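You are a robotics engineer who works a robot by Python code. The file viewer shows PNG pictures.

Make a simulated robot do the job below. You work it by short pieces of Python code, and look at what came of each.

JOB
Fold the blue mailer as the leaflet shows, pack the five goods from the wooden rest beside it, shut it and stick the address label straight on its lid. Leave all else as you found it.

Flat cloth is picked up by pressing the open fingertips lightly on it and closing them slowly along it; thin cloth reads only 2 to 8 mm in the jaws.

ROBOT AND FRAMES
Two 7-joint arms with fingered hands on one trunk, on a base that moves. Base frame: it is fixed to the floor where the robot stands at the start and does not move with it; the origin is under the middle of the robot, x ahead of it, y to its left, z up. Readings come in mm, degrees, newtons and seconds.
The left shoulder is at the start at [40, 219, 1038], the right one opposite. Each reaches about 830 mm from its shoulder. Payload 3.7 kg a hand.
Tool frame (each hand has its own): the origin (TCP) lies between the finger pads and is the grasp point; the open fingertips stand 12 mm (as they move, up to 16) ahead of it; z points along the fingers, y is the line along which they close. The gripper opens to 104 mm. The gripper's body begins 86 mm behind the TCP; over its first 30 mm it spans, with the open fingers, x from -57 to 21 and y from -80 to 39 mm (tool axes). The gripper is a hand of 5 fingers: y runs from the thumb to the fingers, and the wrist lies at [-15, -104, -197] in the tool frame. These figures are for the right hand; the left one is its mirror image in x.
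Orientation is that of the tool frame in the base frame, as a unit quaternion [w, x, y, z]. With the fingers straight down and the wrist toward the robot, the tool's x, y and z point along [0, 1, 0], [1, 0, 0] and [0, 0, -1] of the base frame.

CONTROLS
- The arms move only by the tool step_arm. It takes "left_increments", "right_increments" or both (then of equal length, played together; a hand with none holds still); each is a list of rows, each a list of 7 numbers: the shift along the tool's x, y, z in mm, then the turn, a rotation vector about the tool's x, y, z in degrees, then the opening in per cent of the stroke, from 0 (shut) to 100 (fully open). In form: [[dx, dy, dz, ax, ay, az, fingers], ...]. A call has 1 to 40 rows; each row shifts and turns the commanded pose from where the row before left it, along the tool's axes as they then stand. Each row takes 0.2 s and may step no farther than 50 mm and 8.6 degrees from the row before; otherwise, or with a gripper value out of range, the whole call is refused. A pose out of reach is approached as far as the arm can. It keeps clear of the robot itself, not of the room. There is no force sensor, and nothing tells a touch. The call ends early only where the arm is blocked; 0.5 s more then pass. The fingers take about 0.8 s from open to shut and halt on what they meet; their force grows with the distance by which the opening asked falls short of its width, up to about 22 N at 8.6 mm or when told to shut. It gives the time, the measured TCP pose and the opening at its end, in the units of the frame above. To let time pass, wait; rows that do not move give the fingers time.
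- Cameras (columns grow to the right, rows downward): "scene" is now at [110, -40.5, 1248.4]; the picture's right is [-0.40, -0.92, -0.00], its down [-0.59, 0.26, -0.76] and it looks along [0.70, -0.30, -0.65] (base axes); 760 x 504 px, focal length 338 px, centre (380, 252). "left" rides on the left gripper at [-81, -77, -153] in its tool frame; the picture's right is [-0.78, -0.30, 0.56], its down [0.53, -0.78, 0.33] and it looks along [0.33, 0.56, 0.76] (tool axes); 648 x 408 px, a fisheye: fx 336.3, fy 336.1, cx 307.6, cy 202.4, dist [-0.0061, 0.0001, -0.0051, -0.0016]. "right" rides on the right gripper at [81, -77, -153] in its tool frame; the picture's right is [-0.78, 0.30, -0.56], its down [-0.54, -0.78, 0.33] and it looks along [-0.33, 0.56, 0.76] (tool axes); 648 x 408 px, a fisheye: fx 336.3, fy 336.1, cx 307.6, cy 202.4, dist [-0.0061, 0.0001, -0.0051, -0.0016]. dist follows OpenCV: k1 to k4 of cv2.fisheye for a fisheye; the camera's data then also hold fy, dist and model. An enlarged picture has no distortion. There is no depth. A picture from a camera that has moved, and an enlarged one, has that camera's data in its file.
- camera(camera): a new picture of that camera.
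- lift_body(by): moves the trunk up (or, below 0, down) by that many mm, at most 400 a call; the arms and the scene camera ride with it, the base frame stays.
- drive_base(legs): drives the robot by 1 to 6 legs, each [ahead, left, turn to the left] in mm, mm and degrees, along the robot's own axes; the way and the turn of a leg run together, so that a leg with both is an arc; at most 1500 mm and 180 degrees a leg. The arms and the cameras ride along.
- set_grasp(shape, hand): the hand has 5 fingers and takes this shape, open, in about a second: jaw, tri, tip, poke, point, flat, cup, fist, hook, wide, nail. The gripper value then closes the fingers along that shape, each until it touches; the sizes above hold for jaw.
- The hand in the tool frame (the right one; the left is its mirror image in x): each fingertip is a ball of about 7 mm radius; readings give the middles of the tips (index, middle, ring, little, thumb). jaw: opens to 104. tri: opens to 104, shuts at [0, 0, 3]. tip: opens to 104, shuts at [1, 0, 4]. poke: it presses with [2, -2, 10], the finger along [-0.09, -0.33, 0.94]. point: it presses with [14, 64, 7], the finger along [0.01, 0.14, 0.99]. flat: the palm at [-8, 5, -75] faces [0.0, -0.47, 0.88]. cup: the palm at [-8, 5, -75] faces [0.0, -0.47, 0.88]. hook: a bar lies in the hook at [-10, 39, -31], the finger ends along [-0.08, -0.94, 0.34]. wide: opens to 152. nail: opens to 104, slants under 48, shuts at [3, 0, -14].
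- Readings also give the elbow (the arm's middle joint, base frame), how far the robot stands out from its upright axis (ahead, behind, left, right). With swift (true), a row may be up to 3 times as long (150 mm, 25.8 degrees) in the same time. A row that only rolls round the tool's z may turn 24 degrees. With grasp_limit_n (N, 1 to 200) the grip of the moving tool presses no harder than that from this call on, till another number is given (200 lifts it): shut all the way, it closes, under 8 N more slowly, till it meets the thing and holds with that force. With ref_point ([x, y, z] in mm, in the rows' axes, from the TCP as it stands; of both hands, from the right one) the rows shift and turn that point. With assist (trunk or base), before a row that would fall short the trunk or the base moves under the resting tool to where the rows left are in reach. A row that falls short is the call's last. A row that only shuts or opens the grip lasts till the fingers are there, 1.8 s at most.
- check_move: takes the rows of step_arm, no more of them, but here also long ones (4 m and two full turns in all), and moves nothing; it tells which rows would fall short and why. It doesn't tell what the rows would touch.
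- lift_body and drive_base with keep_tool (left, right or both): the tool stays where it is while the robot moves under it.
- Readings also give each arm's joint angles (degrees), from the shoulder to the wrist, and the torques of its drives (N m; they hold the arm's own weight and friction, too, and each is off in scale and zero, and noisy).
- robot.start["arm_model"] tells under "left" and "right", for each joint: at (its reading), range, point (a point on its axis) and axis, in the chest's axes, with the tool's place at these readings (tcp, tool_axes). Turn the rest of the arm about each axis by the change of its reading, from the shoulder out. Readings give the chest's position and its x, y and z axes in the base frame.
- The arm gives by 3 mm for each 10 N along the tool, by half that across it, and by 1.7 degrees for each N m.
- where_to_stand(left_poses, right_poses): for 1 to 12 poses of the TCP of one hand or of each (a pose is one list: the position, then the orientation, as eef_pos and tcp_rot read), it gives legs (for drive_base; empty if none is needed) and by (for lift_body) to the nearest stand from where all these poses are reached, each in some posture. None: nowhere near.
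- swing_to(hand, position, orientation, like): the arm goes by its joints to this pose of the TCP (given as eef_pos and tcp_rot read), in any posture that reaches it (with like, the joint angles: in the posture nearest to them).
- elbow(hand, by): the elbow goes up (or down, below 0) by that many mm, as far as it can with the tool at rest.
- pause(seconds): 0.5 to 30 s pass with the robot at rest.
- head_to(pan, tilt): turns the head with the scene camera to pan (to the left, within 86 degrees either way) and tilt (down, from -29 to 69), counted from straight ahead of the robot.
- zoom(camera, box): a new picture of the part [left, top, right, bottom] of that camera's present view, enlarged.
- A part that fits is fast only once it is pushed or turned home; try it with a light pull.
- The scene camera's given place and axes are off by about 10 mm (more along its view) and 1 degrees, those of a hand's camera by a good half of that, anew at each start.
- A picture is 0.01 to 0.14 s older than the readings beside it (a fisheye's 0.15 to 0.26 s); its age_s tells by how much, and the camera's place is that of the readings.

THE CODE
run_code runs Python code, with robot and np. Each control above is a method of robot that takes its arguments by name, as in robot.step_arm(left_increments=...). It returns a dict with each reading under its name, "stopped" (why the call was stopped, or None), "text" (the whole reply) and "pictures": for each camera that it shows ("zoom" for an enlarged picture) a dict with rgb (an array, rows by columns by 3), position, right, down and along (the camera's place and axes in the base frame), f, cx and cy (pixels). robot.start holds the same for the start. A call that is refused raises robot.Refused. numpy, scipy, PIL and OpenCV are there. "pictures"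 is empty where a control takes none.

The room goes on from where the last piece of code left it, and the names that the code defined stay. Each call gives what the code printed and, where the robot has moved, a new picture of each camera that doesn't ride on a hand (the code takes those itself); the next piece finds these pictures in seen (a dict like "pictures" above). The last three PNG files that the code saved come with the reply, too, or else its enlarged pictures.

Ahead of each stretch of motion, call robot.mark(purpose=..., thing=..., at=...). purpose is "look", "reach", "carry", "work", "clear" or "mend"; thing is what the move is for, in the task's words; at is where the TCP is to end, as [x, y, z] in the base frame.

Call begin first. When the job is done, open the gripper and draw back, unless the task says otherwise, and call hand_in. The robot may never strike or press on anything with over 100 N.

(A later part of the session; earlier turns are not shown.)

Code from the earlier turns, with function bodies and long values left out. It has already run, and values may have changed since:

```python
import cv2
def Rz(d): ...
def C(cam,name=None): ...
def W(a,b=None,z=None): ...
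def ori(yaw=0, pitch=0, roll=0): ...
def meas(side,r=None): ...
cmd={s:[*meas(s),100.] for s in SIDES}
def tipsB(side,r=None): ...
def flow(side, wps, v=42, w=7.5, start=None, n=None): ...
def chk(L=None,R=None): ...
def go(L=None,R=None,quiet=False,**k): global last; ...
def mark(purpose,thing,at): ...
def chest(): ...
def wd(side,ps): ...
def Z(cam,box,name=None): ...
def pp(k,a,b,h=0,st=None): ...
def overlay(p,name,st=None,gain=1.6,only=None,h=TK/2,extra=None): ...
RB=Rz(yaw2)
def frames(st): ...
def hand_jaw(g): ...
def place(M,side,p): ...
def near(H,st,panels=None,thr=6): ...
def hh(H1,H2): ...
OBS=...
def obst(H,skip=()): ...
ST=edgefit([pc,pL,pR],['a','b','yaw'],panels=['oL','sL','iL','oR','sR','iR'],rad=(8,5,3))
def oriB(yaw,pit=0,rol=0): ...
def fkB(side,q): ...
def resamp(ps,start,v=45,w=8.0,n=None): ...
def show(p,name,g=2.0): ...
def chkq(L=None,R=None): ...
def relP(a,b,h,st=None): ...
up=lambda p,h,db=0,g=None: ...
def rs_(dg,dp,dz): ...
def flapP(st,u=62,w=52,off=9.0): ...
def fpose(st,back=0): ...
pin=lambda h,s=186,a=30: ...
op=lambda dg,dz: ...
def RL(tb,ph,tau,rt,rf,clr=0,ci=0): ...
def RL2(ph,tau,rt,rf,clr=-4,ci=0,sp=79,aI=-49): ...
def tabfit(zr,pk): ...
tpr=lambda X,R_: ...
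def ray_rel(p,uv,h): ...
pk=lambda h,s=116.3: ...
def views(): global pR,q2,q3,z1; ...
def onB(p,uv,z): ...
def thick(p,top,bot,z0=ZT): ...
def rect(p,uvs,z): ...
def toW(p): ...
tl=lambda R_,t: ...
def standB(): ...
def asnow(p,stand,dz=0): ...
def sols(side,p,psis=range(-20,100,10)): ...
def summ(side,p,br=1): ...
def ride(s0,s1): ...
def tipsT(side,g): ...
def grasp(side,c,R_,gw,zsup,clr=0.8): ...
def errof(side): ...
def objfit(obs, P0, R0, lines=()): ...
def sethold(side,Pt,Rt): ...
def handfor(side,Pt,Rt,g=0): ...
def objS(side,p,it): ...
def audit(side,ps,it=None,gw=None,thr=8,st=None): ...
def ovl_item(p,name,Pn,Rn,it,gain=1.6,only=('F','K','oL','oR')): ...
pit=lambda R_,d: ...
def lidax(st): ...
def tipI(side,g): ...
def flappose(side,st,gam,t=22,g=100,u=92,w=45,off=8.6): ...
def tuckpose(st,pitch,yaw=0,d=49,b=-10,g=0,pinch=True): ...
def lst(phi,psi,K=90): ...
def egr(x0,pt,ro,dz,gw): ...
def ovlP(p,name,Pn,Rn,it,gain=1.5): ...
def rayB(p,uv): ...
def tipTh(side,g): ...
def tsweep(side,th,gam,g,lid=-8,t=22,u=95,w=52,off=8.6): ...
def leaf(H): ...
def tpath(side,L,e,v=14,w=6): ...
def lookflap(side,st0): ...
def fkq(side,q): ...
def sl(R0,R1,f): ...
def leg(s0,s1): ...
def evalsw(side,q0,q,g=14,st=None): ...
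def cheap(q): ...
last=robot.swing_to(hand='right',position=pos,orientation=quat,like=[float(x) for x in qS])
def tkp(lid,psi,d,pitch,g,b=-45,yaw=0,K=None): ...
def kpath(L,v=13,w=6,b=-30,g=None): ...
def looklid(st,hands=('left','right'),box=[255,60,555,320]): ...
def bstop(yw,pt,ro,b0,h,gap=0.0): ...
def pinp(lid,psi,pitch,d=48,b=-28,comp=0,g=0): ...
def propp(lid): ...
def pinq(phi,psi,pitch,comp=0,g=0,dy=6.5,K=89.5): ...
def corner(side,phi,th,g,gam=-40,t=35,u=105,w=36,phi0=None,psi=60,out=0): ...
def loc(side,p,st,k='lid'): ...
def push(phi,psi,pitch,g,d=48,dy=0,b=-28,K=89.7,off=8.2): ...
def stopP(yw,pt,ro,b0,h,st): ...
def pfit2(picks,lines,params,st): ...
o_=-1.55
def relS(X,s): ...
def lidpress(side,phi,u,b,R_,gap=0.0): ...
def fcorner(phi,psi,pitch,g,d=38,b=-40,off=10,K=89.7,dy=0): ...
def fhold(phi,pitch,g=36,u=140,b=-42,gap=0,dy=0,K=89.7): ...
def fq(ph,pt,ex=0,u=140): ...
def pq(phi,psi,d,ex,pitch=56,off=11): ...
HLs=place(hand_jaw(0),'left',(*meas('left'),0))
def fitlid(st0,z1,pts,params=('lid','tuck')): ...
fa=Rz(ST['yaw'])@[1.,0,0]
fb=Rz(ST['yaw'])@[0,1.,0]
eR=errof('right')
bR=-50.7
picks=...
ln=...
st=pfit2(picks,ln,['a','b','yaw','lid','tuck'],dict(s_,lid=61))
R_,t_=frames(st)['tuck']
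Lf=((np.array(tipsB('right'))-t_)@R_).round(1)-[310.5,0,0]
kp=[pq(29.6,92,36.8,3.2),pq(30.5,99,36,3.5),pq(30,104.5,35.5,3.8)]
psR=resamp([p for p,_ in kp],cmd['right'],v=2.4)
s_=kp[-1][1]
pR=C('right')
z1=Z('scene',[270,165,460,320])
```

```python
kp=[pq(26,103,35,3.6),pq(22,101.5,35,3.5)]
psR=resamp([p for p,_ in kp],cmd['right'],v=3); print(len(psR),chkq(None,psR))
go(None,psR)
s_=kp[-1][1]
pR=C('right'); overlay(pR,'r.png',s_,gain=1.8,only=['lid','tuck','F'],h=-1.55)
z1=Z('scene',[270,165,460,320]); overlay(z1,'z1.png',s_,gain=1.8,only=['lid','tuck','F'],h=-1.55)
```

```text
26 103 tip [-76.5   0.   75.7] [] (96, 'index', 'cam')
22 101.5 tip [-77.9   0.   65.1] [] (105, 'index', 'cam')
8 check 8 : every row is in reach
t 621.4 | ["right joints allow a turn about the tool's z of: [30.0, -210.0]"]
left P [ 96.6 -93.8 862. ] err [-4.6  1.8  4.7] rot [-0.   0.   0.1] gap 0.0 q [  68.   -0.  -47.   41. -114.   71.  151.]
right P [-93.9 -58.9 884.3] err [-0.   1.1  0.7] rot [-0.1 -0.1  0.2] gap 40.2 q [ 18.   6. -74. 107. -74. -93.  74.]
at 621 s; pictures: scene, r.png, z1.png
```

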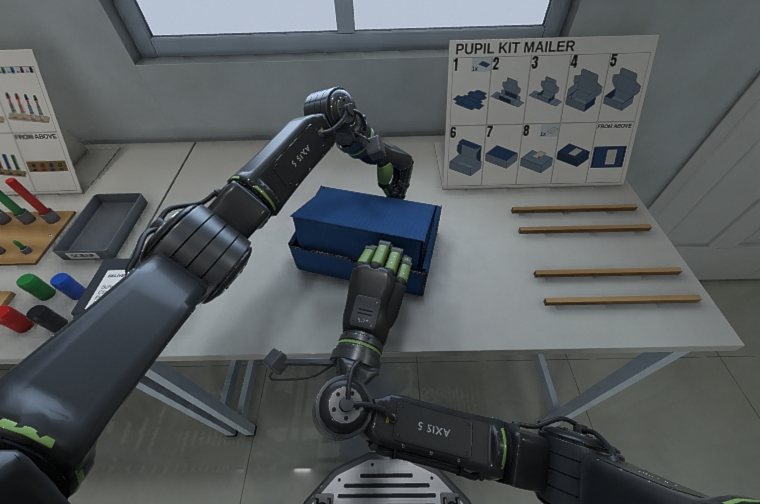

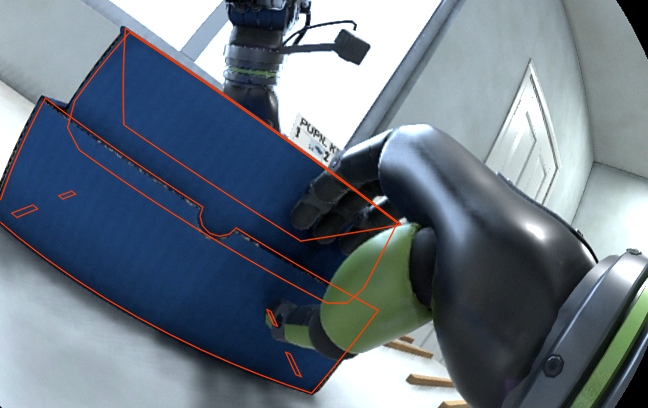

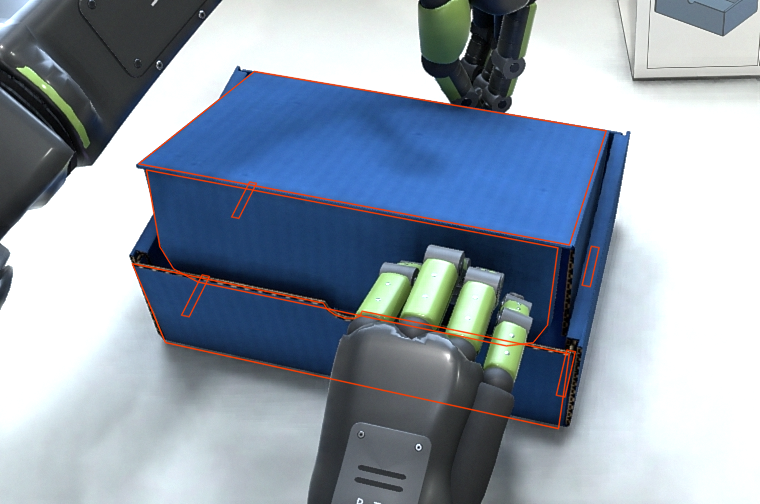

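```python
kp=[pq(19,100.5,35,3.4),pq(16.7,100,35,3.3)]
psR=resamp([p for p,_ in kp],cmd['right'],v=3); print(len(psR),chkq(None,psR))
go(None,psR)
s_=kp[-1][1]
pR=C('right'); overlay(pR,'r.png',s_,gain=1.8,only=['lid','tuck','F'],h=-1.55)
z1=Z('scene',[270,165,460,320]); overlay(z1,'z1.png',s_,gain=1.8,only=['lid','tuck','F'],h=-1.55)
print([relS(x,ST) for x in tipsB('right')])
def fball(a,h,pitch,g=40,b=None):
    R_=oriB(0,pitch); return (relP(a,bR if b is None else b,h)-R_@np.array([-2.5,7.5+0.515*g,3.9])-eR,R_,g)
tr=[fball(-88,99,54),fball(-85,130,49),fball(-66,148,44),fball(-54,136,42)]
for p in tr: print([x[:3] for x in near(place(hand_jaw(40),'right',p),s_,thr=15)[:2]],hh(place(hand_jaw(40),'right',p),HLs))
print(chkq(None,tr+[fball(-57,120,41),fball(-60,104,40),fball(-61,90,40)]))
```

```text
19 100.5 tip [-78.3  -0.   57.1] [(7.3, 'F', 'middle')] (112, 'index', 'cam')
16.7 100 tip [-78.    0.   50.9] [(0.9, 'F', 'middle')] (117, 'index', 'cam')
5 check 5 : every row is in reach
t 622.8 | ["right joints allow a turn about the tool's z of: [30.0, -210.0]"]
left P [ 96.6 -93.8 862. ] err [-4.6  1.8  4.7] rot [-0.   0.   0.1] gap 0.0 q [  68.   -0.  -47.   41. -114.   71.  151.]
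right P [-97.1 -57.8 869.2] err [-0.6  1.6  0.1] rot [-0.1 -0.1  0.3] gap 39.7 q [ 18.   6. -75. 105. -75. -93.  77.]
[array([-81.3, -40.9,  87. ]), array([-80.1, -58.1,  87.8]), array([-84. , -75. ,  90.4]), array([-92.4, -89.5,  99.2]), array([-113.3,  -47. ,   41.3])]
[(7.9, 'tuck', 'middle'), (8.1, 'tuck', 'index')] (111, 'index', 'cam')
[(9.7, 'lid', 'middle'), (9.7, 'tuck', 'middle')] (86, 'index', 'cam')
[] (56, 'index', 'cam')
[(9.1, 'lid', 'middle'), (9.2, 'lid', 'index')] (53, 'index', 'cam')
check 7 : every row is in reach
at 623 s; pictures: scene, r.png, z1.png
```

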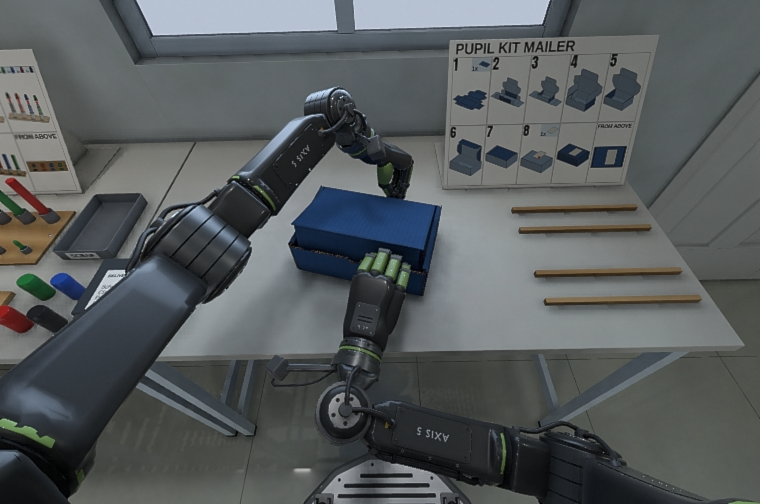

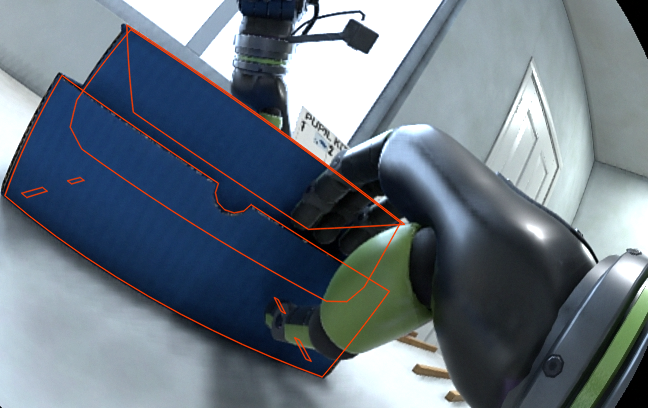

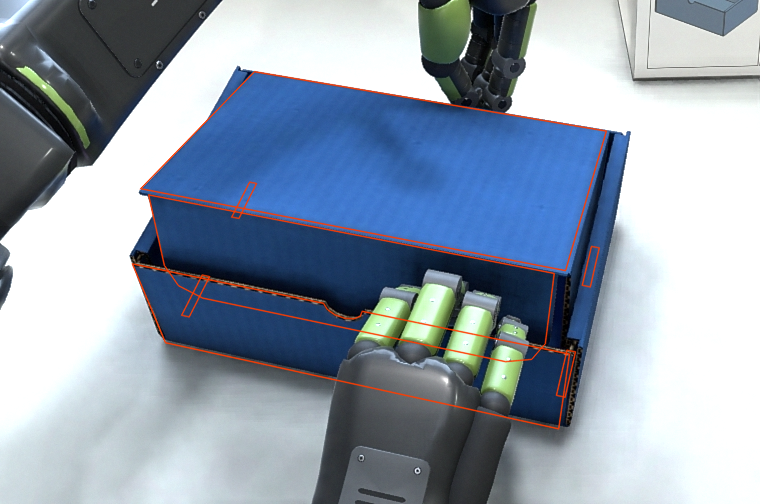

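```python
tr=[fball(-89,91,55),fball(-87,128,49),fball(-66,147,44),fball(-54,134,42),fball(-55,125,41),fball(-57,118,41),fball(-58.5,112,40),fball(-59.5,106,40)]
mark('work','lid of the mailer (press it shut)',fball(-61,89,40)[0])
go(None,tr)
s_=dict(ST,lid=180-89.7-8,tuck=93)
pR=C('right'); overlay(pR,'r.png',s_,gain=1.8,only=['lid','F'],h=-1.55)
z1=Z('scene',[270,165,460,320]); overlay(z1,'z1.png',s_,gain=1.8,only=['lid','F'],h=-1.55)
print([relS(x,ST) for x in tipsB('right')])
```

```text
t 624.9 | ["right joints allow a turn about the tool's z of: [20.0, -230.0]"]
left P [ 96.7 -93.8 861.6] err [-4.5  1.8  4.3] rot [-0.   0.   0.1] gap 0.0 q [  68.    0.  -47.   41. -114.   71.  151.]
right P [-81.2 -63.  893. ] err [ 0.6  0.5 -0.2] rot [-0.1  0.1  0.4] gap 41.3 q [ 19.   2. -64. 114. -58. -95.  61.]
[array([-58.9, -41.5, 105.4]), array([-58.4, -58.7, 105.4]), array([-61.3, -75.7, 109. ]), array([-66.9, -90.2, 119.7]), array([-103.2,  -47.8,   70. ])]
at 625 s; pictures: scene, r.png, z1.png
```

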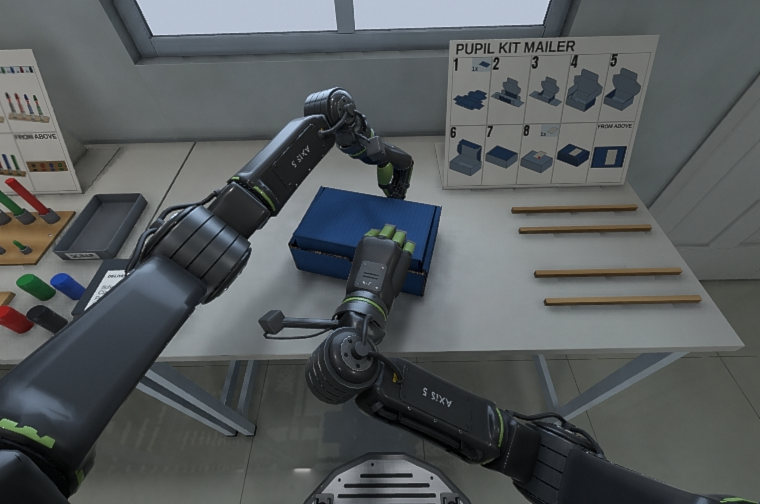

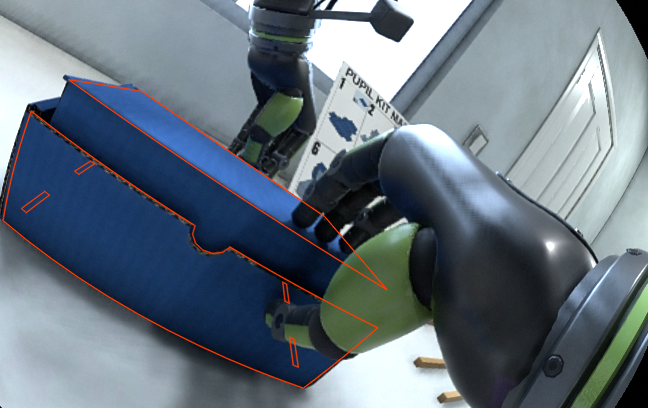

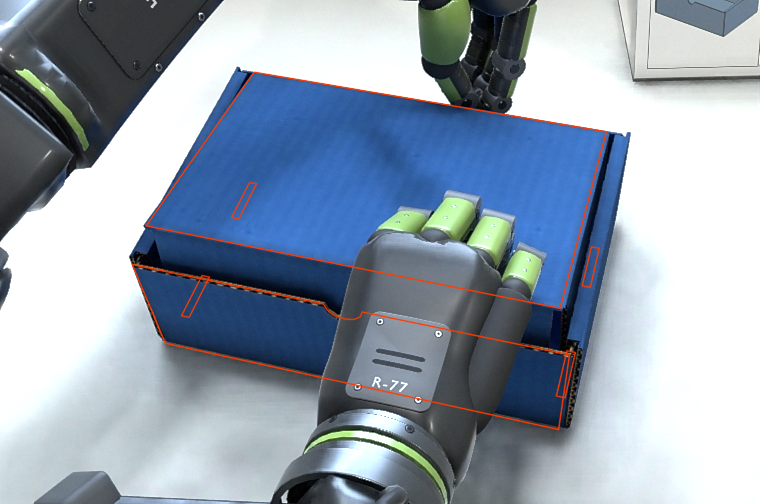

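```python
go(None,[fball(-60.2,101,40),fball(-60.6,96.5,40),fball(-61,92,40)])
print([relS(x,ST) for x in tipsB('right')][:2])
if errof('right')[2]<3:
    go(None,[fball(-61,89,40),fball(-61,86,40)])
    print([relS(x,ST) for x in tipsB('right')][:2])
s_=dict(ST,lid=90.3,tuck=90)
pR=C('right'); overlay(pR,'r.png',s_,gain=1.8,only=['lid','F'],h=-1.55)
z1=Z('scene',[270,165,460,320]); overlay(z1,'z1.png',s_,gain=1.8,only=['lid','F'],h=-1.55)
```

```text
t 625.9 | ["right joints allow a turn about the tool's z of: [20.0, -230.0]"]
left P [ 96.6 -93.8 861.6] err [-4.6  1.8  4.3] rot [-0.   0.   0.1] gap 0.0 q [  68.    0.  -47.   41. -114.   71.  151.]
right P [-82.9 -63.  879.1] err [ 0.4  0.1 -0.1] rot [-0.1 -0.1  0.1] gap 39.7 q [ 18.   2. -65. 112. -59. -94.  63.]
[array([-61. , -41.9,  91.4]), array([-61. , -59. ,  91.3])]
t 626.8 | ["right joints allow a turn about the tool's z of: [20.0, -220.0]"]
left P [ 96.6 -93.8 861.6] err [-4.6  1.8  4.3] rot [-0.   0.   0.1] gap 0.0 q [  68.    0.  -47.   41. -114.   71.  151.]
right P [-82.  -62.6 874. ] err [1.2 0.5 0.8] rot [-0.2 -0.1  0.1] gap 40.8 q [ 17.   2. -65. 112. -59. -93.  64.]
[array([-60.2, -41.1,  86.6]), array([-60.2, -59. ,  86.9])]
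at 627 s; pictures: scene, r.png, z1.png
```

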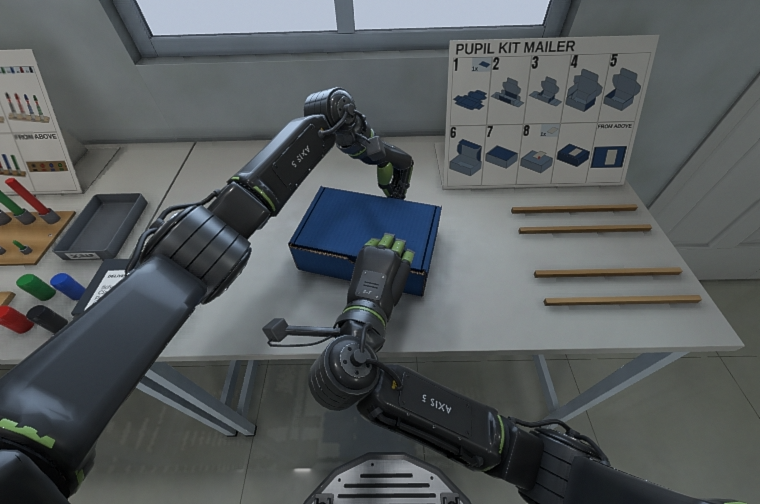

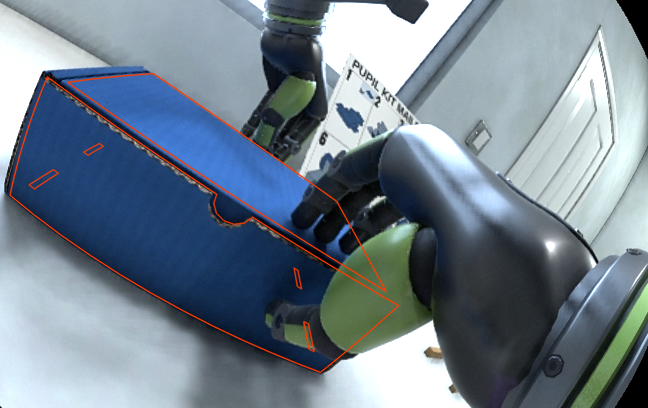

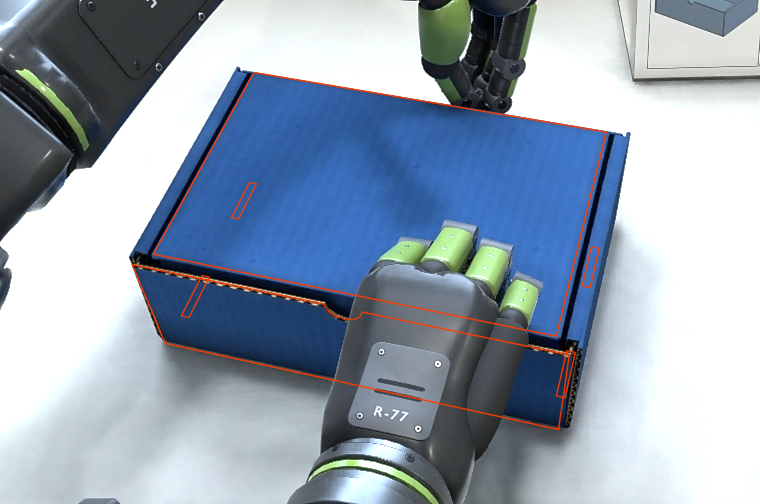

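```python
parkR=(relP(-95,-175,175),oriB(12,36),30)
psR=flow('right',[fball(-63,100,40),fball(-70,135,39,b=-70),parkR],v=34)
print(len(psR),chkq(None,psR))
mark('clear','lid of the mailer',parkR[0])
go(None,psR)
s_=dict(ST,lid=90.3,tuck=90)
pR=C('right'); overlay(pR,'r.png',s_,gain=1.8,only=['lid','F'],h=-1.55)
z1=Z('scene',[270,165,460,320]); overlay(z1,'z1.png',s_,gain=1.8,only=['lid','F'],h=-1.55)
zf=Z('scene',[520,120,640,190]); show(zf,'zf.png',1.6)
```

```text
6 check 6 : right hand would fall short: row 6 (row 6: joint 4 at its end (1 is at the shoulder); short by 35.0 mm and 3.0 degrees; the last pose is in reach with the trunk
t 628.4 | ['right hand out of reach, approached as far as the arm can: row 6 (row 6: joint 4 at its end (1 is at the shoulder); short by 34.0 mm and 3.0 degrees)', "right joints allow a turn about the tool's z of: [40.0, 0.0]"]
left P [ 96.6 -94.  861.5] err [-4.6  1.6  4.2] rot [-0.   0.   0.1] gap 0.0 q [  68.    0.  -47.   41. -114.   71.  151.]
right P [-117.9 -146.9  972.2] err [ 9.8 35.3 -5.1] rot [-0.1 -0.6 -2.9] gap 32.9 q [  19.   13.  -54.  144.  -41. -101.   42.]
at 628 s; pictures: scene, r.png, z1.png, zf.png
```

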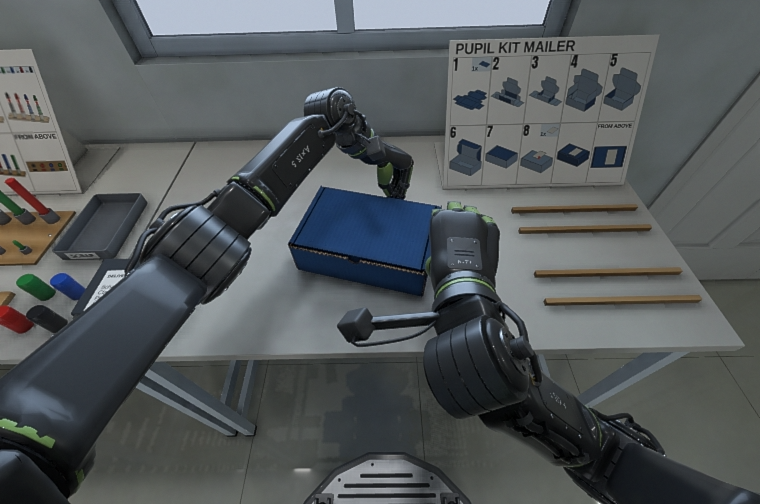

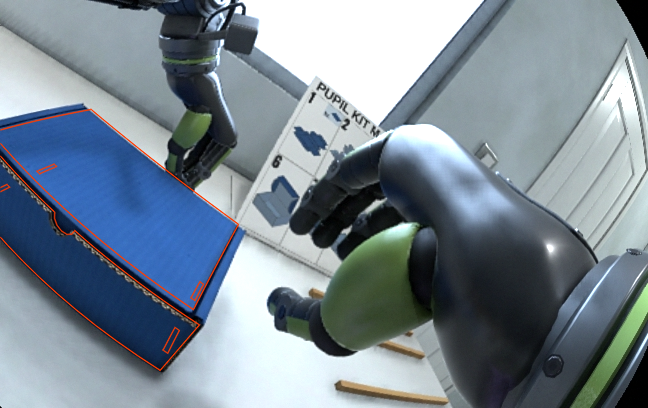

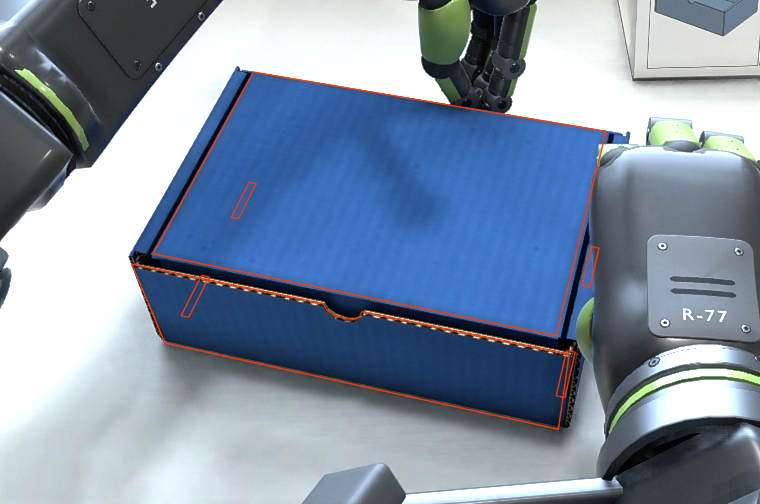

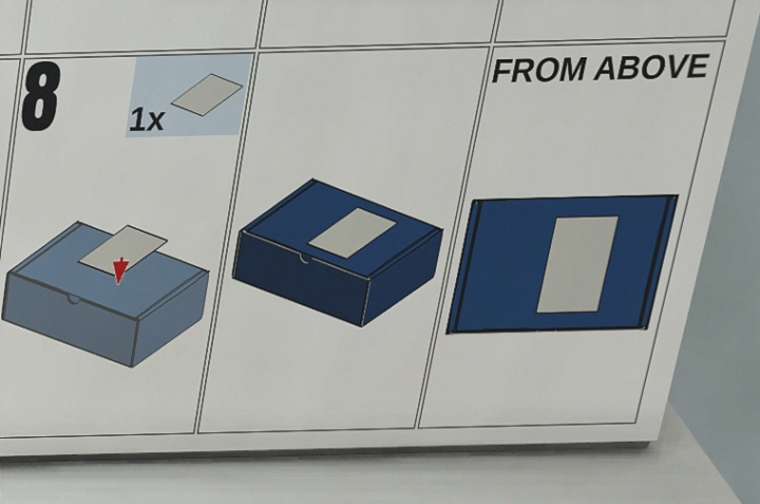

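```python
t_=robot.check_move(right_increments=[[0,0,0,0,0,0,30]])['text']; print(t_[:600]); print(last['right_fingertips'])
zf=Z('scene',[586,142,632,176]); show(zf,'zf.png',1.7)
zg=Z('scene',[552,142,598,176]); show(zg,'zg.png',1.7)
```

```text
every row is in reach
right fingertips at the last pose, as now bent (base frame): [[508.0, -555.0, 980.0], [504.0, -571.0, 981.0], [498.0, -586.0, 984.0], [489.0, -599.0, 994.0], [472.0, -552.0, 956.0]]
[[6.1, 21.8, 4.6], [-10.7, 23.4, 1.9], [-26.7, 22.7, -0.4], [-41.7, 25.5, -11.8], [-0.4, -20.7, 2.1]]
at 628 s; pictures: scene, zf.png, zg.png
```

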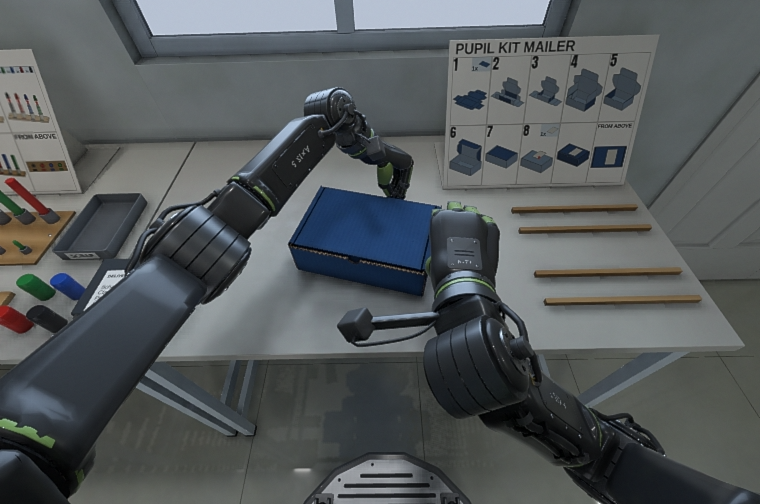

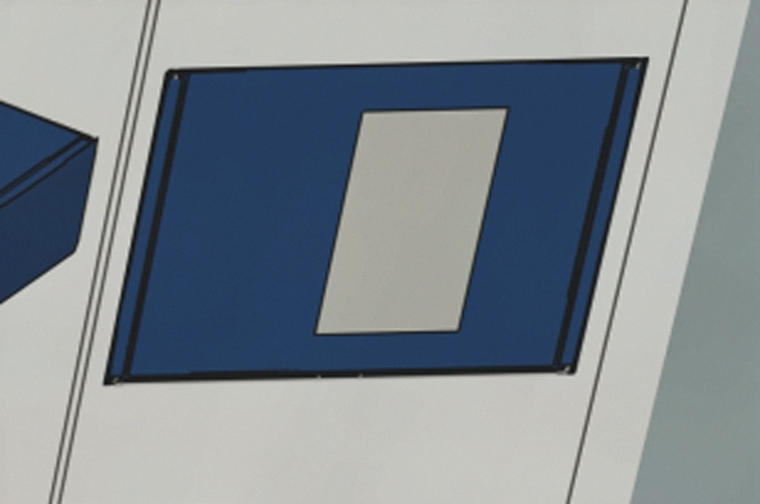

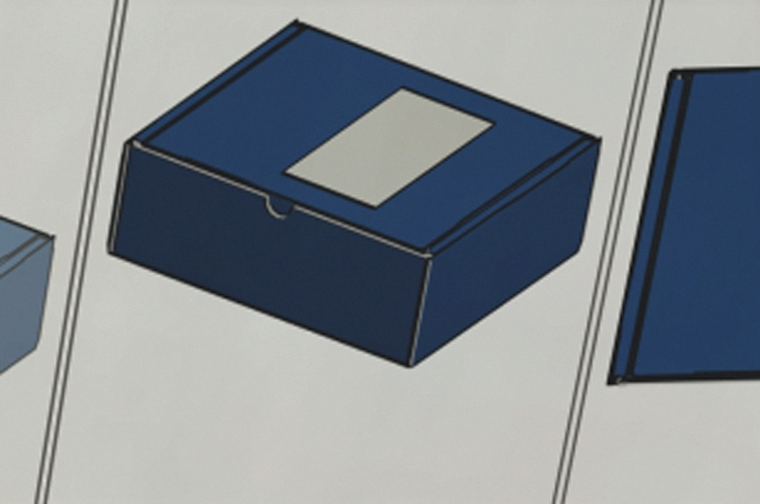

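```python
print(W(np.array(tipsB('right'))).round(0))
Hm=cv2.getPerspectiveTransform(np.float32([(166,71),(648,58),(576,374),(104,385)]),np.float32([(81,125.3),(81,-125.3),(-81,-125.3),(-81,125.3)]))
Lc=cv2.perspectiveTransform(np.float32([[(362,111),(509,107),(459,331),(315,335)]]),Hm)[0]; print(Lc.round(1),Lc.mean(0))
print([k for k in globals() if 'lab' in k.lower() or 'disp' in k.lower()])
```

```text
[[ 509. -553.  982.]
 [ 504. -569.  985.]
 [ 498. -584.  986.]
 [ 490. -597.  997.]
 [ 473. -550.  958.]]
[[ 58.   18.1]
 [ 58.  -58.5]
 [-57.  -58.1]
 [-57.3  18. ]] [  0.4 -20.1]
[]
at 628 s; pictures: none, as the robot has not moved
```

```python
Pm,Rm=meas('right'); cmd['right']=[Pm-RB.T@np.array([0.5,2,2.]),Rm,30]
ST.update(lid=90.5,tuck=90)
for yw,pt in [(0,90),(0,75),(-20,75),(-30,75),(0,60),(-30,60),(-45,80)]:
    p=(np.array([-178,375,872.]),ori(yw,pt),0); q=(relP(-45,-20,105),oriB(yw,pt-25),0)
    print(yw,pt,wd('left',[p,q]))
    for nm,x in (('pick',p),('lay',q)):
        print('   ',nm,[(s[0],s[1].tolist()) for s in sols('left',x,(0,30,60,85))])
```

```text
0 90 [456. 364.]
    pick [(0, [-4, -9, 66, 91, -49, 77, 68]), (0, [-4, -9, 66, 91, 131, -77, -112]), (30, [-21, 3, 43, 91, -22, 64, 49]), (30, [-21, 3, 43, 91, 158, -64, -131]), (60, [-32, 20, 24, 91, 10, 62, 24]), (85, [-37, 37, 8, 91, 35, 69, 6])]
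    lay [(0, [-7, 4, -29, 115, 108, 14, -112]), (0, [-7, 4, -29, 115, -72, -14, 68]), (30, [9, 23, -50, 115, 107, 39, -94]), (30, [9, 23, -50, 115, -73, -39, 86]), (60, [34, 33, -80, 115, 115, 64, -82]), (60, [34, 33, -80, 115, -65, -64, 98]), (85, [58, 31, -108, 115, 124, 83, -71]), (85, [58, 31, -108, 115, -56, -83, 109])]
0 75 [407. 330.]
    pick [(0, [-4, -11, 70, 104, -67, 71, 84]), (0, [-4, -11, 70, 104, 113, -71, -96]), (30, [-24, 0, 49, 104, -42, 51, 68]), (30, [-24, 0, 49, 104, 138, -51, -112]), (60, [-38, 18, 31, 104, -2, 42, 37]), (85, [-47, 35, 19, 104, 33, 47, 9])]
    lay [(0, [-3, 2, -29, 122, 156, 35, -159]), (0, [-3, 2, -29, 122, -24, -35, 21]), (30, [13, 21, -49, 122, 142, 49, -124]), (30, [13, 21, -49, 122, -38, -49, 56]), (60, [38, 33, -77, 122, 141, 66, -99]), (60, [38, 33, -77, 122, -39, -66, 81]), (85, [64, 33, -104, 122, 146, 80, -80]), (85, [64, 33, -104, 122, -34, -80, 100])]
-20 75 [457. 339.]
    pick [(0, [0, 1, 72, 91, -68, 91, 93]), (0, [0, 1, 72, 91, 112, -91, -87]), (30, [-18, 11, 52, 91, -46, 72, 81]), (30, [-18, 11, 52, 91, 134, -72, -99]), (60, [-33, 26, 35, 91, -17, 61, 60]), (85, [-42, 41, 22, 91, 11, 60, 39])]
    lay [(0, [-1, 0, -13, 120, -142, 39, 148]), (0, [-1, 0, -13, 120, 38, -39, -32]), (30, [9, 23, -32, 120, 11, -27, 14]), (60, [30, 41, -60, 120, 153, 31, -109]), (60, [30, 41, -60, 120, -27, -31, 71]), (85, [58, 46, -94, 120, 139, 43, -77]), (85, [58, 46, -94, 120, -41, -43, 103])]
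-30 75 [484. 357.]
    pick [(0, [3, 8, 71, 83, -67, 99, 95]), (0, [3, 8, 71, 83, 113, -99, -85]), (30, [-14, 17, 51, 83, -45, 82, 84]), (30, [-14, 17, 51, 83, 135, -82, -96]), (60, [-28, 31, 34, 83, -19, 71, 66]), (60, [-28, 31, 34, 83, 161, -71, -114]), (85, [-38, 45, 20, 83, 5, 69, 48])]
    lay [(0, [3, 0, -7, 116, -124, 49, 133]), (0, [3, 0, -7, 116, 56, -49, -47]), (30, [10, 23, -26, 116, -130, 27, 159]), (30, [10, 23, -26, 116, 50, -27, -21]), (60, [28, 42, -54, 116, -4, -15, 50]), (85, [56, 49, -88, 116, 132, 26, -70]), (85, [56, 49, -88, 116, -48, -26, 110])]
0 60 [362. 318.]
    pick [(0, [-4, -11, 72, 115, -87, 71, 102]), (0, [-4, -11, 72, 115, 93, -71, -78]), (30, [-25, 0, 52, 115, -69, 45, 95]), (30, [-25, 0, 52, 115, 111, -45, -85]), (60, [-42, 18, 37, 115, -28, 25, 65]), (60, [-42, 18, 37, 115, 152, -25, -115]), (85, [-54, 35, 28, 115, 32, 26, 12]), (85, [-54, 35, 28, 115, -148, -26, -168])]
    lay [(0, [5, -3, -28, 125, -14, -60, 11]), (30, [20, 18, -46, 125, -15, -67, 41]), (60, [44, 31, -72, 125, -13, -74, 69]), (85, [70, 33, -99, 125, -8, -78, 92])]
-30 60 [448. 345.]
    pick [(0, [3, 9, 72, 93, -80, 100, 104]), (0, [3, 9, 72, 93, 100, -100, -76]), (30, [-16, 18, 55, 93, -60, 78, 96]), (30, [-16, 18, 55, 93, 120, -78, -84]), (60, [-33, 32, 40, 93, -35, 62, 80]), (60, [-33, 32, 40, 93, 145, -62, -100]), (85, [-47, 47, 31, 93, -7, 55, 60])]
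    lay [(0, [10, -2, -9, 119, -142, 67, 150]), (0, [10, -2, -9, 119, 38, -67, -30]), (30, [18, 22, -27, 119, 39, -50, -5]), (60, [37, 41, -55, 119, -153, 35, -152]), (60, [37, 41, -55, 119, 27, -35, 28]), (85, [65, 48, -88, 119, 3, -29, 69])]
-45 80 [535. 405.]
    pick [(30, [-6, 26, 46, 66, -41, 99, 84]), (30, [-6, 26, 46, 66, 139, -99, -96]), (60, [-17, 39, 26, 66, -17, 91, 70]), (85, [-22, 51, 8, 66, 4, 89, 56])]
    lay [(0, [9, 0, 0, 105, -101, 62, 116]), (0, [9, 0, 0, 105, 79, -62, -64]), (30, [13, 22, -21, 105, -84, 37, 117]), (30, [13, 22, -21, 105, 96, -37, -63]), (60, [28, 41, -49, 105, -45, 15, 93]), (60, [28, 41, -49, 105, 135, -15, -87]), (85, [53, 49, -83, 105, 51, 16, 10])]
at 628 s; pictures: none, as the robot has not moved
```

```python
PL=cmd['left'][0].copy(); RL0=cmd['left'][1]; RP=ori(0,80)
preL=(np.array([-255,375,874.]),RP,50)
wps=[(PL+fa*9+[0,0,8],RL0,0),(PL+fa*10+fb*6+[0,0,55],RL0,0),(np.array([60,10,955.]),sl(RL0,RP,0.06),10),(np.array([-60,170,965.]),sl(RL0,RP,0.25),30),(np.array([-190,300,945.]),sl(RL0,RP,0.6),45),(np.array([-255,360,895.]),sl(RL0,RP,0.9),50),preL]
psL=flow('left',wps,v=44,w=7.5)
for p in psL:
    H=place(hand_jaw(p[2]),'left',p); print(p[0].round(0),[x[:3] for x in near(H,ST,thr=30)[:1]],obst(H),wd('left',[p]),[(s[0],s[1][4:].tolist()) for s in sols('left',p,(30,60)) if s[1][5]>0])
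chk(psL)
```

```text
[112. -96. 893.] [(19.2, 'K', 'thumb')] (79, 'table', 'middle') [598.] [(30, [-124, 75, 146]), (60, [-96, 67, 149])]
[110. -86. 922.] [] (103, 'leaflet', 'index') [589.] [(30, [-124, 79, 150]), (60, [-97, 69, 153])]
[ 95. -54. 940.] [] (126, 'table', 'middle') [559.] [(30, [-124, 84, 155]), (60, [-99, 71, 161])]
[ 73. -13. 951.] [] (138, 'table', 'middle') [524.] [(30, [-123, 89, 159]), (60, [-100, 72, 165])]
[ 53.  22. 956.] [] (144, 'table', 'middle') [490.] [(30, [-122, 91, 161]), (60, [-100, 72, 168])]
[ 31.  55. 959.] [] (147, 'table', 'thumb') [454.] [(30, [-121, 91, 163])]
[  7.  88. 962.] [] (148, 'table', 'thumb') [419.] [(30, [-119, 91, 164])]
[-18. 120. 964.] [] (149, 'table', 'thumb') [387.] [(30, [-117, 90, 164])]
[-43. 150. 965.] [] (148, 'table', 'thumb') [358.] [(30, [-114, 89, 163])]
[-68. 179. 965.] [] (128, 'disp', 'thumb') [332.] [(30, [-111, 86, 161]), (60, [-101, 60, 168])]
[-94. 206. 963.] [] (105, 'disp', 'thumb') [306.] [(30, [-108, 81, 156]), (60, [-100, 54, 164])]
[-120.  234.  960.] [] (83, 'disp', 'thumb') [288.] [(30, [-104, 76, 150]), (60, [-96, 48, 155])]
[-146.  259.  956.] [] (63, 'disp', 'thumb') [281.] [(30, [-98, 72, 141]), (60, [-89, 44, 143]), (60, [-89, 44, 143])]
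[-170.  282.  950.] [] (49, 'disp', 'thumb') [282.] [(30, [-90, 69, 132]), (60, [-79, 41, 128]), (60, [-79, 41, 128])]
[-191.  301.  945.] [] (42, 'disp', 'thumb') [290.] [(30, [-83, 67, 122]), (60, [-67, 40, 113])]
[-210.  316.  937.] [] (42, 'disp', 'thumb') [302.] [(30, [-76, 67, 113]), (60, [-56, 41, 99])]
[-229.  330.  927.] [] (48, 'disp', 'thumb') [320.] [(30, [-69, 68, 104]), (60, [-46, 44, 86])]
[-244.  343.  914.] [] (57, 'disp', 'thumb') [341.] [(30, [-62, 69, 96]), (60, [-38, 48, 75])]
[-254.  355.  901.] [] (63, 'disp', 'thumb') [364.] [(30, [-56, 70, 88]), (60, [-30, 52, 66])]
[-255.  365.  888.] [] (61, 'disp', 'middle') [388.] [(30, [-49, 69, 80]), (60, [-22, 55, 57])]
[-255.  375.  874.] [] (55, 'disp', 'middle') [413.] [(30, [-42, 69, 72]), (60, [-13, 58, 48])]
check 21 : every row is in reach
left fingertips at the last pose, as now bent (base frame): [[424.0, -22.0, 879.0], [427.0, -4.0, 878.0], [425.0, 13.0, 879.0], [416.0, 29.0, 883.0], [422.0, -14.0, 873.0]]
at 628 s; pictures: scene
```

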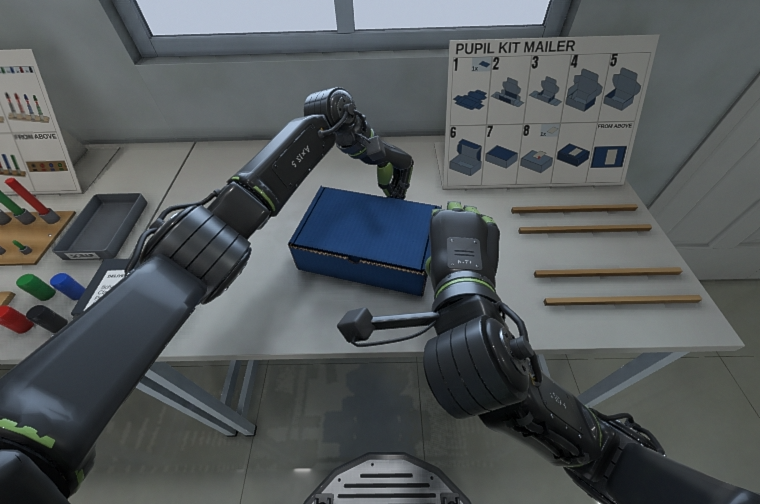

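```python
mark('reach','address label',np.array([-178,375,872.]))
go(psL[:17])
pL=C('left'); show(pL,'l.png',1.4)
pS_=C('scene'); zs=Z('scene',[50,240,200,350]); show(zs,'zs.png',1.5)
z1=Z('scene',[270,165,460,320]); overlay(z1,'z1.png',ST,gain=1.8,only=['lid','F'],h=-1.55)
```

```text
t 633.9 | ["left joints allow a turn about the tool's z of: [170.0, -40.0]"]
left P [-232.8  333.6  926.9] err [-4.1  3.2  0.3] rot [-0.4  0.2 -0.1] gap 48.4 q [ 110.  146. -137.  124.    4.   34.   41.]
right P [-120.8 -146.2  972.8] err [-2.6  2.8  2.6] rot [-0.1 -0.3 -0. ] gap 33.0 q [  20.   13.  -54.  144.  -40. -101.   42.]
at 634 s; pictures: scene, l.png, zs.png, z1.png
```

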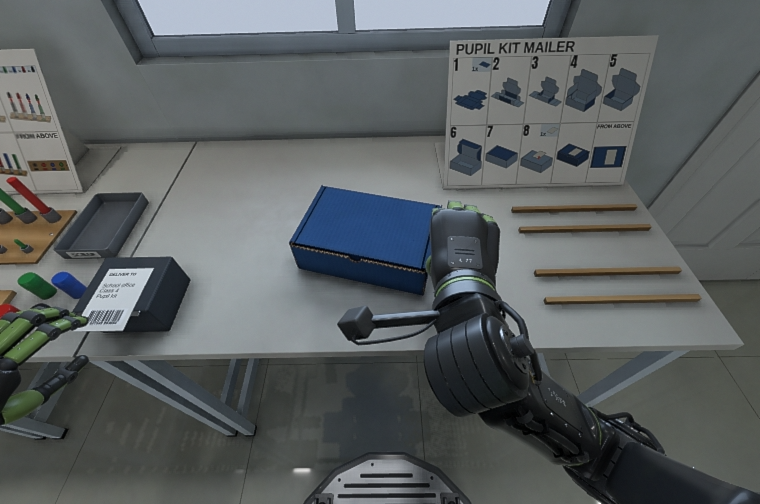

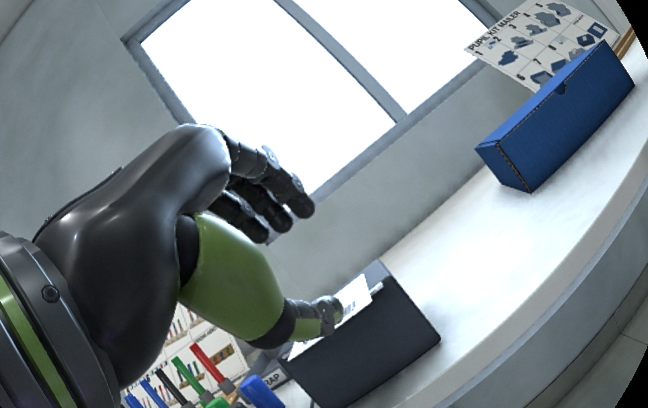

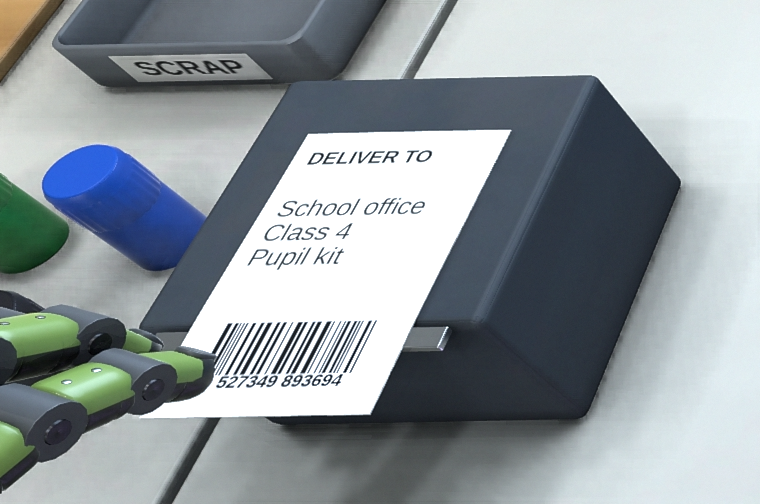

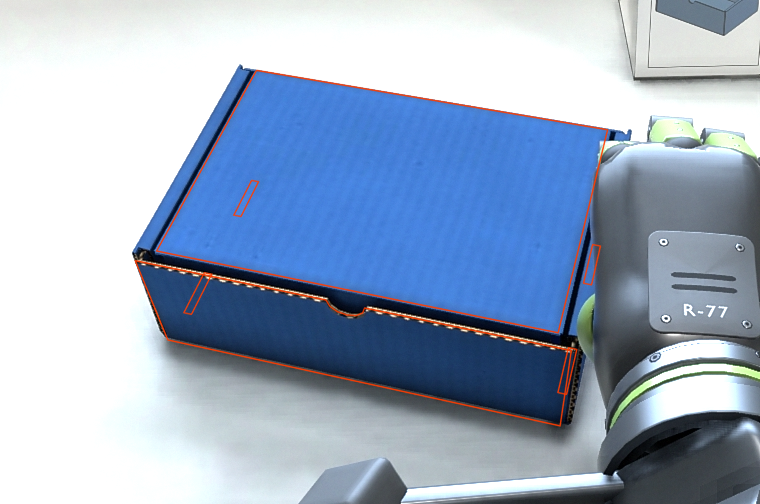

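```python
zl=Z('left',[265,240,415,390]); show(zl,'zl.png',1.3)
print(last['left_elbow'],chest()[0])
```

```text
[-36.0, 18.1, 1047.3] [-521.3  -60.5 1145.7]
at 634 s; pictures: zl.png
```

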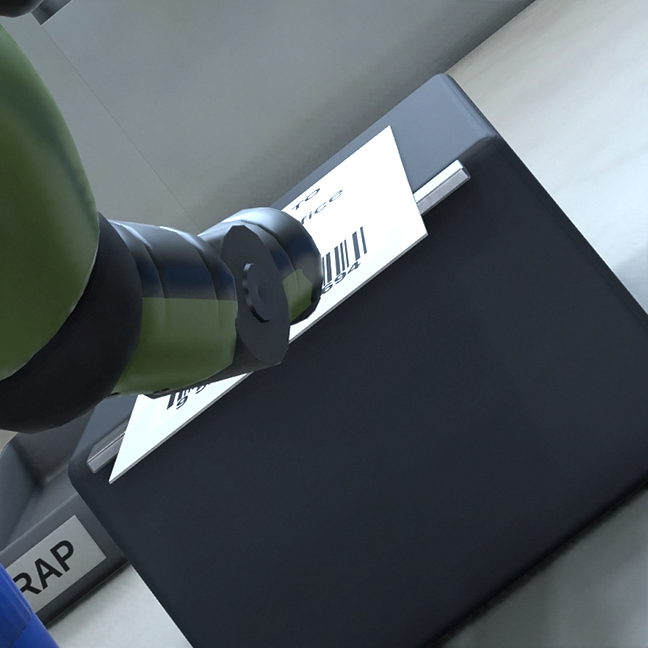

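```python
LL,LW=115.2,76.4; l,w_=LL/2,LW/2
obs=[(zs,(l,w_,0),308,132),(zs,(l,-w_,0),512,129),(zs,(-l,-w_,0),371,414),(zl,(-l,-w_,0),427,232),(zl,(-l,w_,0),110,482),(zl,(l,-w_,0),389,126)]
ln=[(zs,(-l,w_,0),(-l,-w_,0),150,417),(zs,(-l,w_,0),(l,w_,0),190,335),(zl,(-l,w_,0),(l,w_,0),137,397)]
Plab,Rlab=objfit(obs,np.array([-133,375,872.]),np.eye(3),ln)
for x,y in [(1,1),(1,-1),(-1,-1),(-1,1)]: print((Plab+Rlab@np.array([x*l,y*w_,0])).round(1))
print('bar',onB(zs,(447,327),Plab[2]-1).round(1),onB(zs,(438,349),Plab[2]-1).round(1),onB(zl,(458,160),Plab[2]-1).round(1),onB(zl,(469,175),Plab[2]-1).round(1),'front',onB(zs,(485,322),Plab[2]-1).round(1))
```

```text
fit [-134.2  365.2  874.2] ypr [ 0.2 -0.4  0.6] res [ 0.6  0.1  0.5 -0.1  0.8 -0.1 -0.2  0.2 -1.  -0.1 -0.6 -0.1 -0.4 -0.4  0.2]
[-76.7 403.6 874.9]
[-76.4 327.2 874.2]
[-191.6  326.8  873.4]
[-191.9  403.2  874.2]
bar [-159.8  316.9  873.2] [-168.1  316.3  873.2] [-160.3  314.8  873.2] [-176.4  314.4  873.2] front [-158.1  304.5  873.2]
at 634 s; pictures: none, as the robot has not moved
```

```python
RP=ori(0.2,87); eL=np.array([-4,3,0.5])
pinL=(np.array([-184.5,365.2-2,873.9]),RP,0)
g0=30
a1=(pinL[0]+[-52,0,6],ori(0.2,82),g0); a2=(pinL[0]+[-24,0,0],RP,g0)
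psL=flow('left',[(a1[0]-eL,a1[1],g0),(a2[0]-eL,RP,g0)],v=30)
for p in psL+[(pinL[0],RP,g0)]:
    H=place(hand_jaw(p[2]),'left',p); print(p[0].round(0),obst(H,skip=('disp',)),obst(H))
full=psL+[(pinL[0]-eL,RP,0),(pinL[0]+[-40,0,5],RP,0),(pinL[0]+[-70,0,40],RP,0)]
chk(full)
print([(x[0],x[1].tolist()) for x in sols('left',pinL,range(60,150,10))])
```

```text
[-231.  343.  911.] (83, 'table', 'thumb') (42, 'disp', 'thumb')
[-232.  352.  899.] (72, 'table', 'thumb') (39, 'disp', 'thumb')
[-232.  358.  888.] (62, 'table', 'thumb') (36, 'disp', 'thumb')
[-232.  360.  879.] (55, 'table', 'thumb') (33, 'disp', 'thumb')
[-204.  360.  873.] (39, 'table', 'thumb') (3, 'disp', 'thumb')
[-184.  363.  874.] (33, 'table', 'thumb') (-8, 'disp', 'thumb')
check 8 : left hand would fall short: row 2, 3, 4, 5, 6 (row 2: joint 2, 3 at its end (1 is at the shoulder); short by 9.0 mm and 4.0 degrees; another posture of the arm reaches the last pose; with assist the robot looks for a place from which the rows are in reach)
left fingertips at the last pose, as now bent (base frame): [[425.0, -33.0, 946.0], [427.0, -16.0, 946.0], [425.0, 1.0, 947.0], [415.0, 18.0, 950.0], [421.0, -26.0, 882.0]]
[(60, [-35, 18, 25, 97, 8, 56, 24]), (70, [-38, 25, 19, 97, 20, 58, 16]), (70, [-38, 25, 19, 97, -160, -58, -164]), (80, [-40, 32, 13, 97, 30, 62, 7]), (90, [-42, 39, 7, 97, 39, 66, 0]), (100, [-42, 46, 0, 97, 48, 71, -6]), (110, [-41, 53, -7, 97, 56, 77, -11]), (120, [-39, 60, -17, 97, 63, 84, -15]), (120, [-39, 60, -17, 97, -117, -84, 165]), (130, [-32, 67, -29, 97, 69, 91, -18]), (130, [-32, 67, -29, 97, -111, -91, 162]), (140, [161, 107, 131, 97, 75, 99, -20]), (140, [161, 107, 131, 97, -105, -99, 160]), (140, [-19, 73, -49, 97, 75, 99, -20]), (140, [-19, 73, -49, 97, -105, -99, 160])]
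at 634 s; pictures: scene
```

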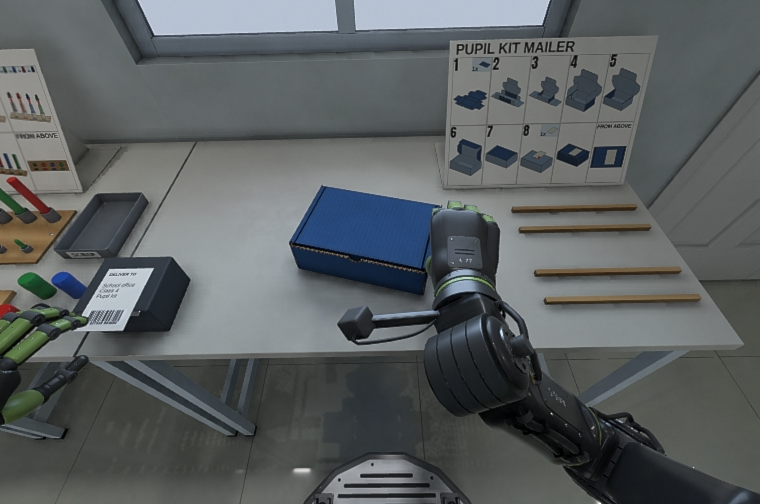

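```python
q0=np.array(last['left_joint angles'])
OBS['markers']=([-200,455,800],[60,900,900])
def evl(q1,n=16,verbose=False):
    a=fkB('left',q0)[0]; b=fkB('left',q1)[0]; dev=0; cl=1e9; zl_=1e9; el=[]
    for f in np.linspace(0,1,n+1):
        P,R,J=fkq('left',q0+(q1-q0)*f); H=place(hand_jaw(45),'left',(P,R,45)); d=b-a; t=np.clip((P-a)@d/(d@d+1e-9),0,1); dev=max(dev,np.linalg.norm(P-a-t*d)); o=obst(H); cl=min(cl,o[0]); zl_=min(zl_,P[2]); el.append(J[3])
        if verbose: print(round(f,2),P.round(0),o,J[3].round(0))
    return round(dev),cl,round(zl_),np.max(el,axis=0).round(0),np.min(el,axis=0).round(0)
for tgt,pt in [((-245,350,915),70),((-250,360,900),78),((-260,345,935),65)]:
    p=(np.array(tgt,float),ori(0,pt),45)
    for psi,q,m in sols('left',p,range(40,160,15)):
        if q[5]>0 and q[1]<90: print(tgt,psi,q.tolist(),evl(q.astype(float)))
```

```text
(-245, 350, 915) 40 [-34, -8, 56, 122, -49, 51, 83] (373, 53, 914, array([-382.,  477., 1166.]), array([-715.,  133.,  844.]))
(-245, 350, 915) 55 [-44, 0, 47, 122, -32, 42, 68] (351, 48, 916, array([-404.,  478., 1172.]), array([-715.,  175.,  866.]))
(-245, 350, 915) 70 [-52, 9, 40, 122, -10, 37, 48] (327, 42, 919, array([-424.,  478., 1178.]), array([-716.,  223.,  895.]))
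(-245, 350, 915) 85 [-60, 19, 34, 122, 14, 37, 26] (299, 32, 917, array([-440.,  477., 1186.]), array([-728.,  275.,  931.]))
(-250, 360, 900) 40 [-32, -7, 55, 112, -36, 57, 69] (363, 37, 899, array([-380.,  477., 1166.]), array([-715.,  138.,  843.]))
(-250, 360, 900) 55 [-41, 1, 45, 112, -21, 51, 55] (338, 15, 897, array([-402.,  478., 1171.]), array([-715.,  180.,  863.]))
(-250, 360, 900) 70 [-49, 10, 37, 112, -2, 49, 39] (311, 14, 901, array([-421.,  478., 1177.]), array([-715.,  228.,  891.]))
(-250, 360, 900) 85 [-56, 20, 29, 112, 16, 50, 22] (281, 11, 894, array([-438.,  478., 1184.]), array([-715.,  279.,  925.]))
(-250, 360, 900) 100 [-61, 31, 23, 112, 33, 56, 8] (251, 11, 903, array([-451.,  478., 1195.]), array([-715.,  331.,  961.]))
(-260, 345, 935) 40 [-34, -10, 62, 129, -58, 52, 96] (382, 53, 927, array([-379.,  477., 1166.]), array([-715.,  123.,  842.]))
(-260, 345, 935) 55 [-46, -3, 53, 129, -44, 41, 84] (361, 53, 927, array([-404.,  477., 1172.]), array([-715.,  160.,  866.]))
(-260, 345, 935) 70 [-55, 6, 46, 129, -23, 33, 64] (339, 53, 927, array([-424.,  478., 1179.]), array([-730.,  209.,  894.]))
at 634 s; pictures: none, as the robot has not moved
```

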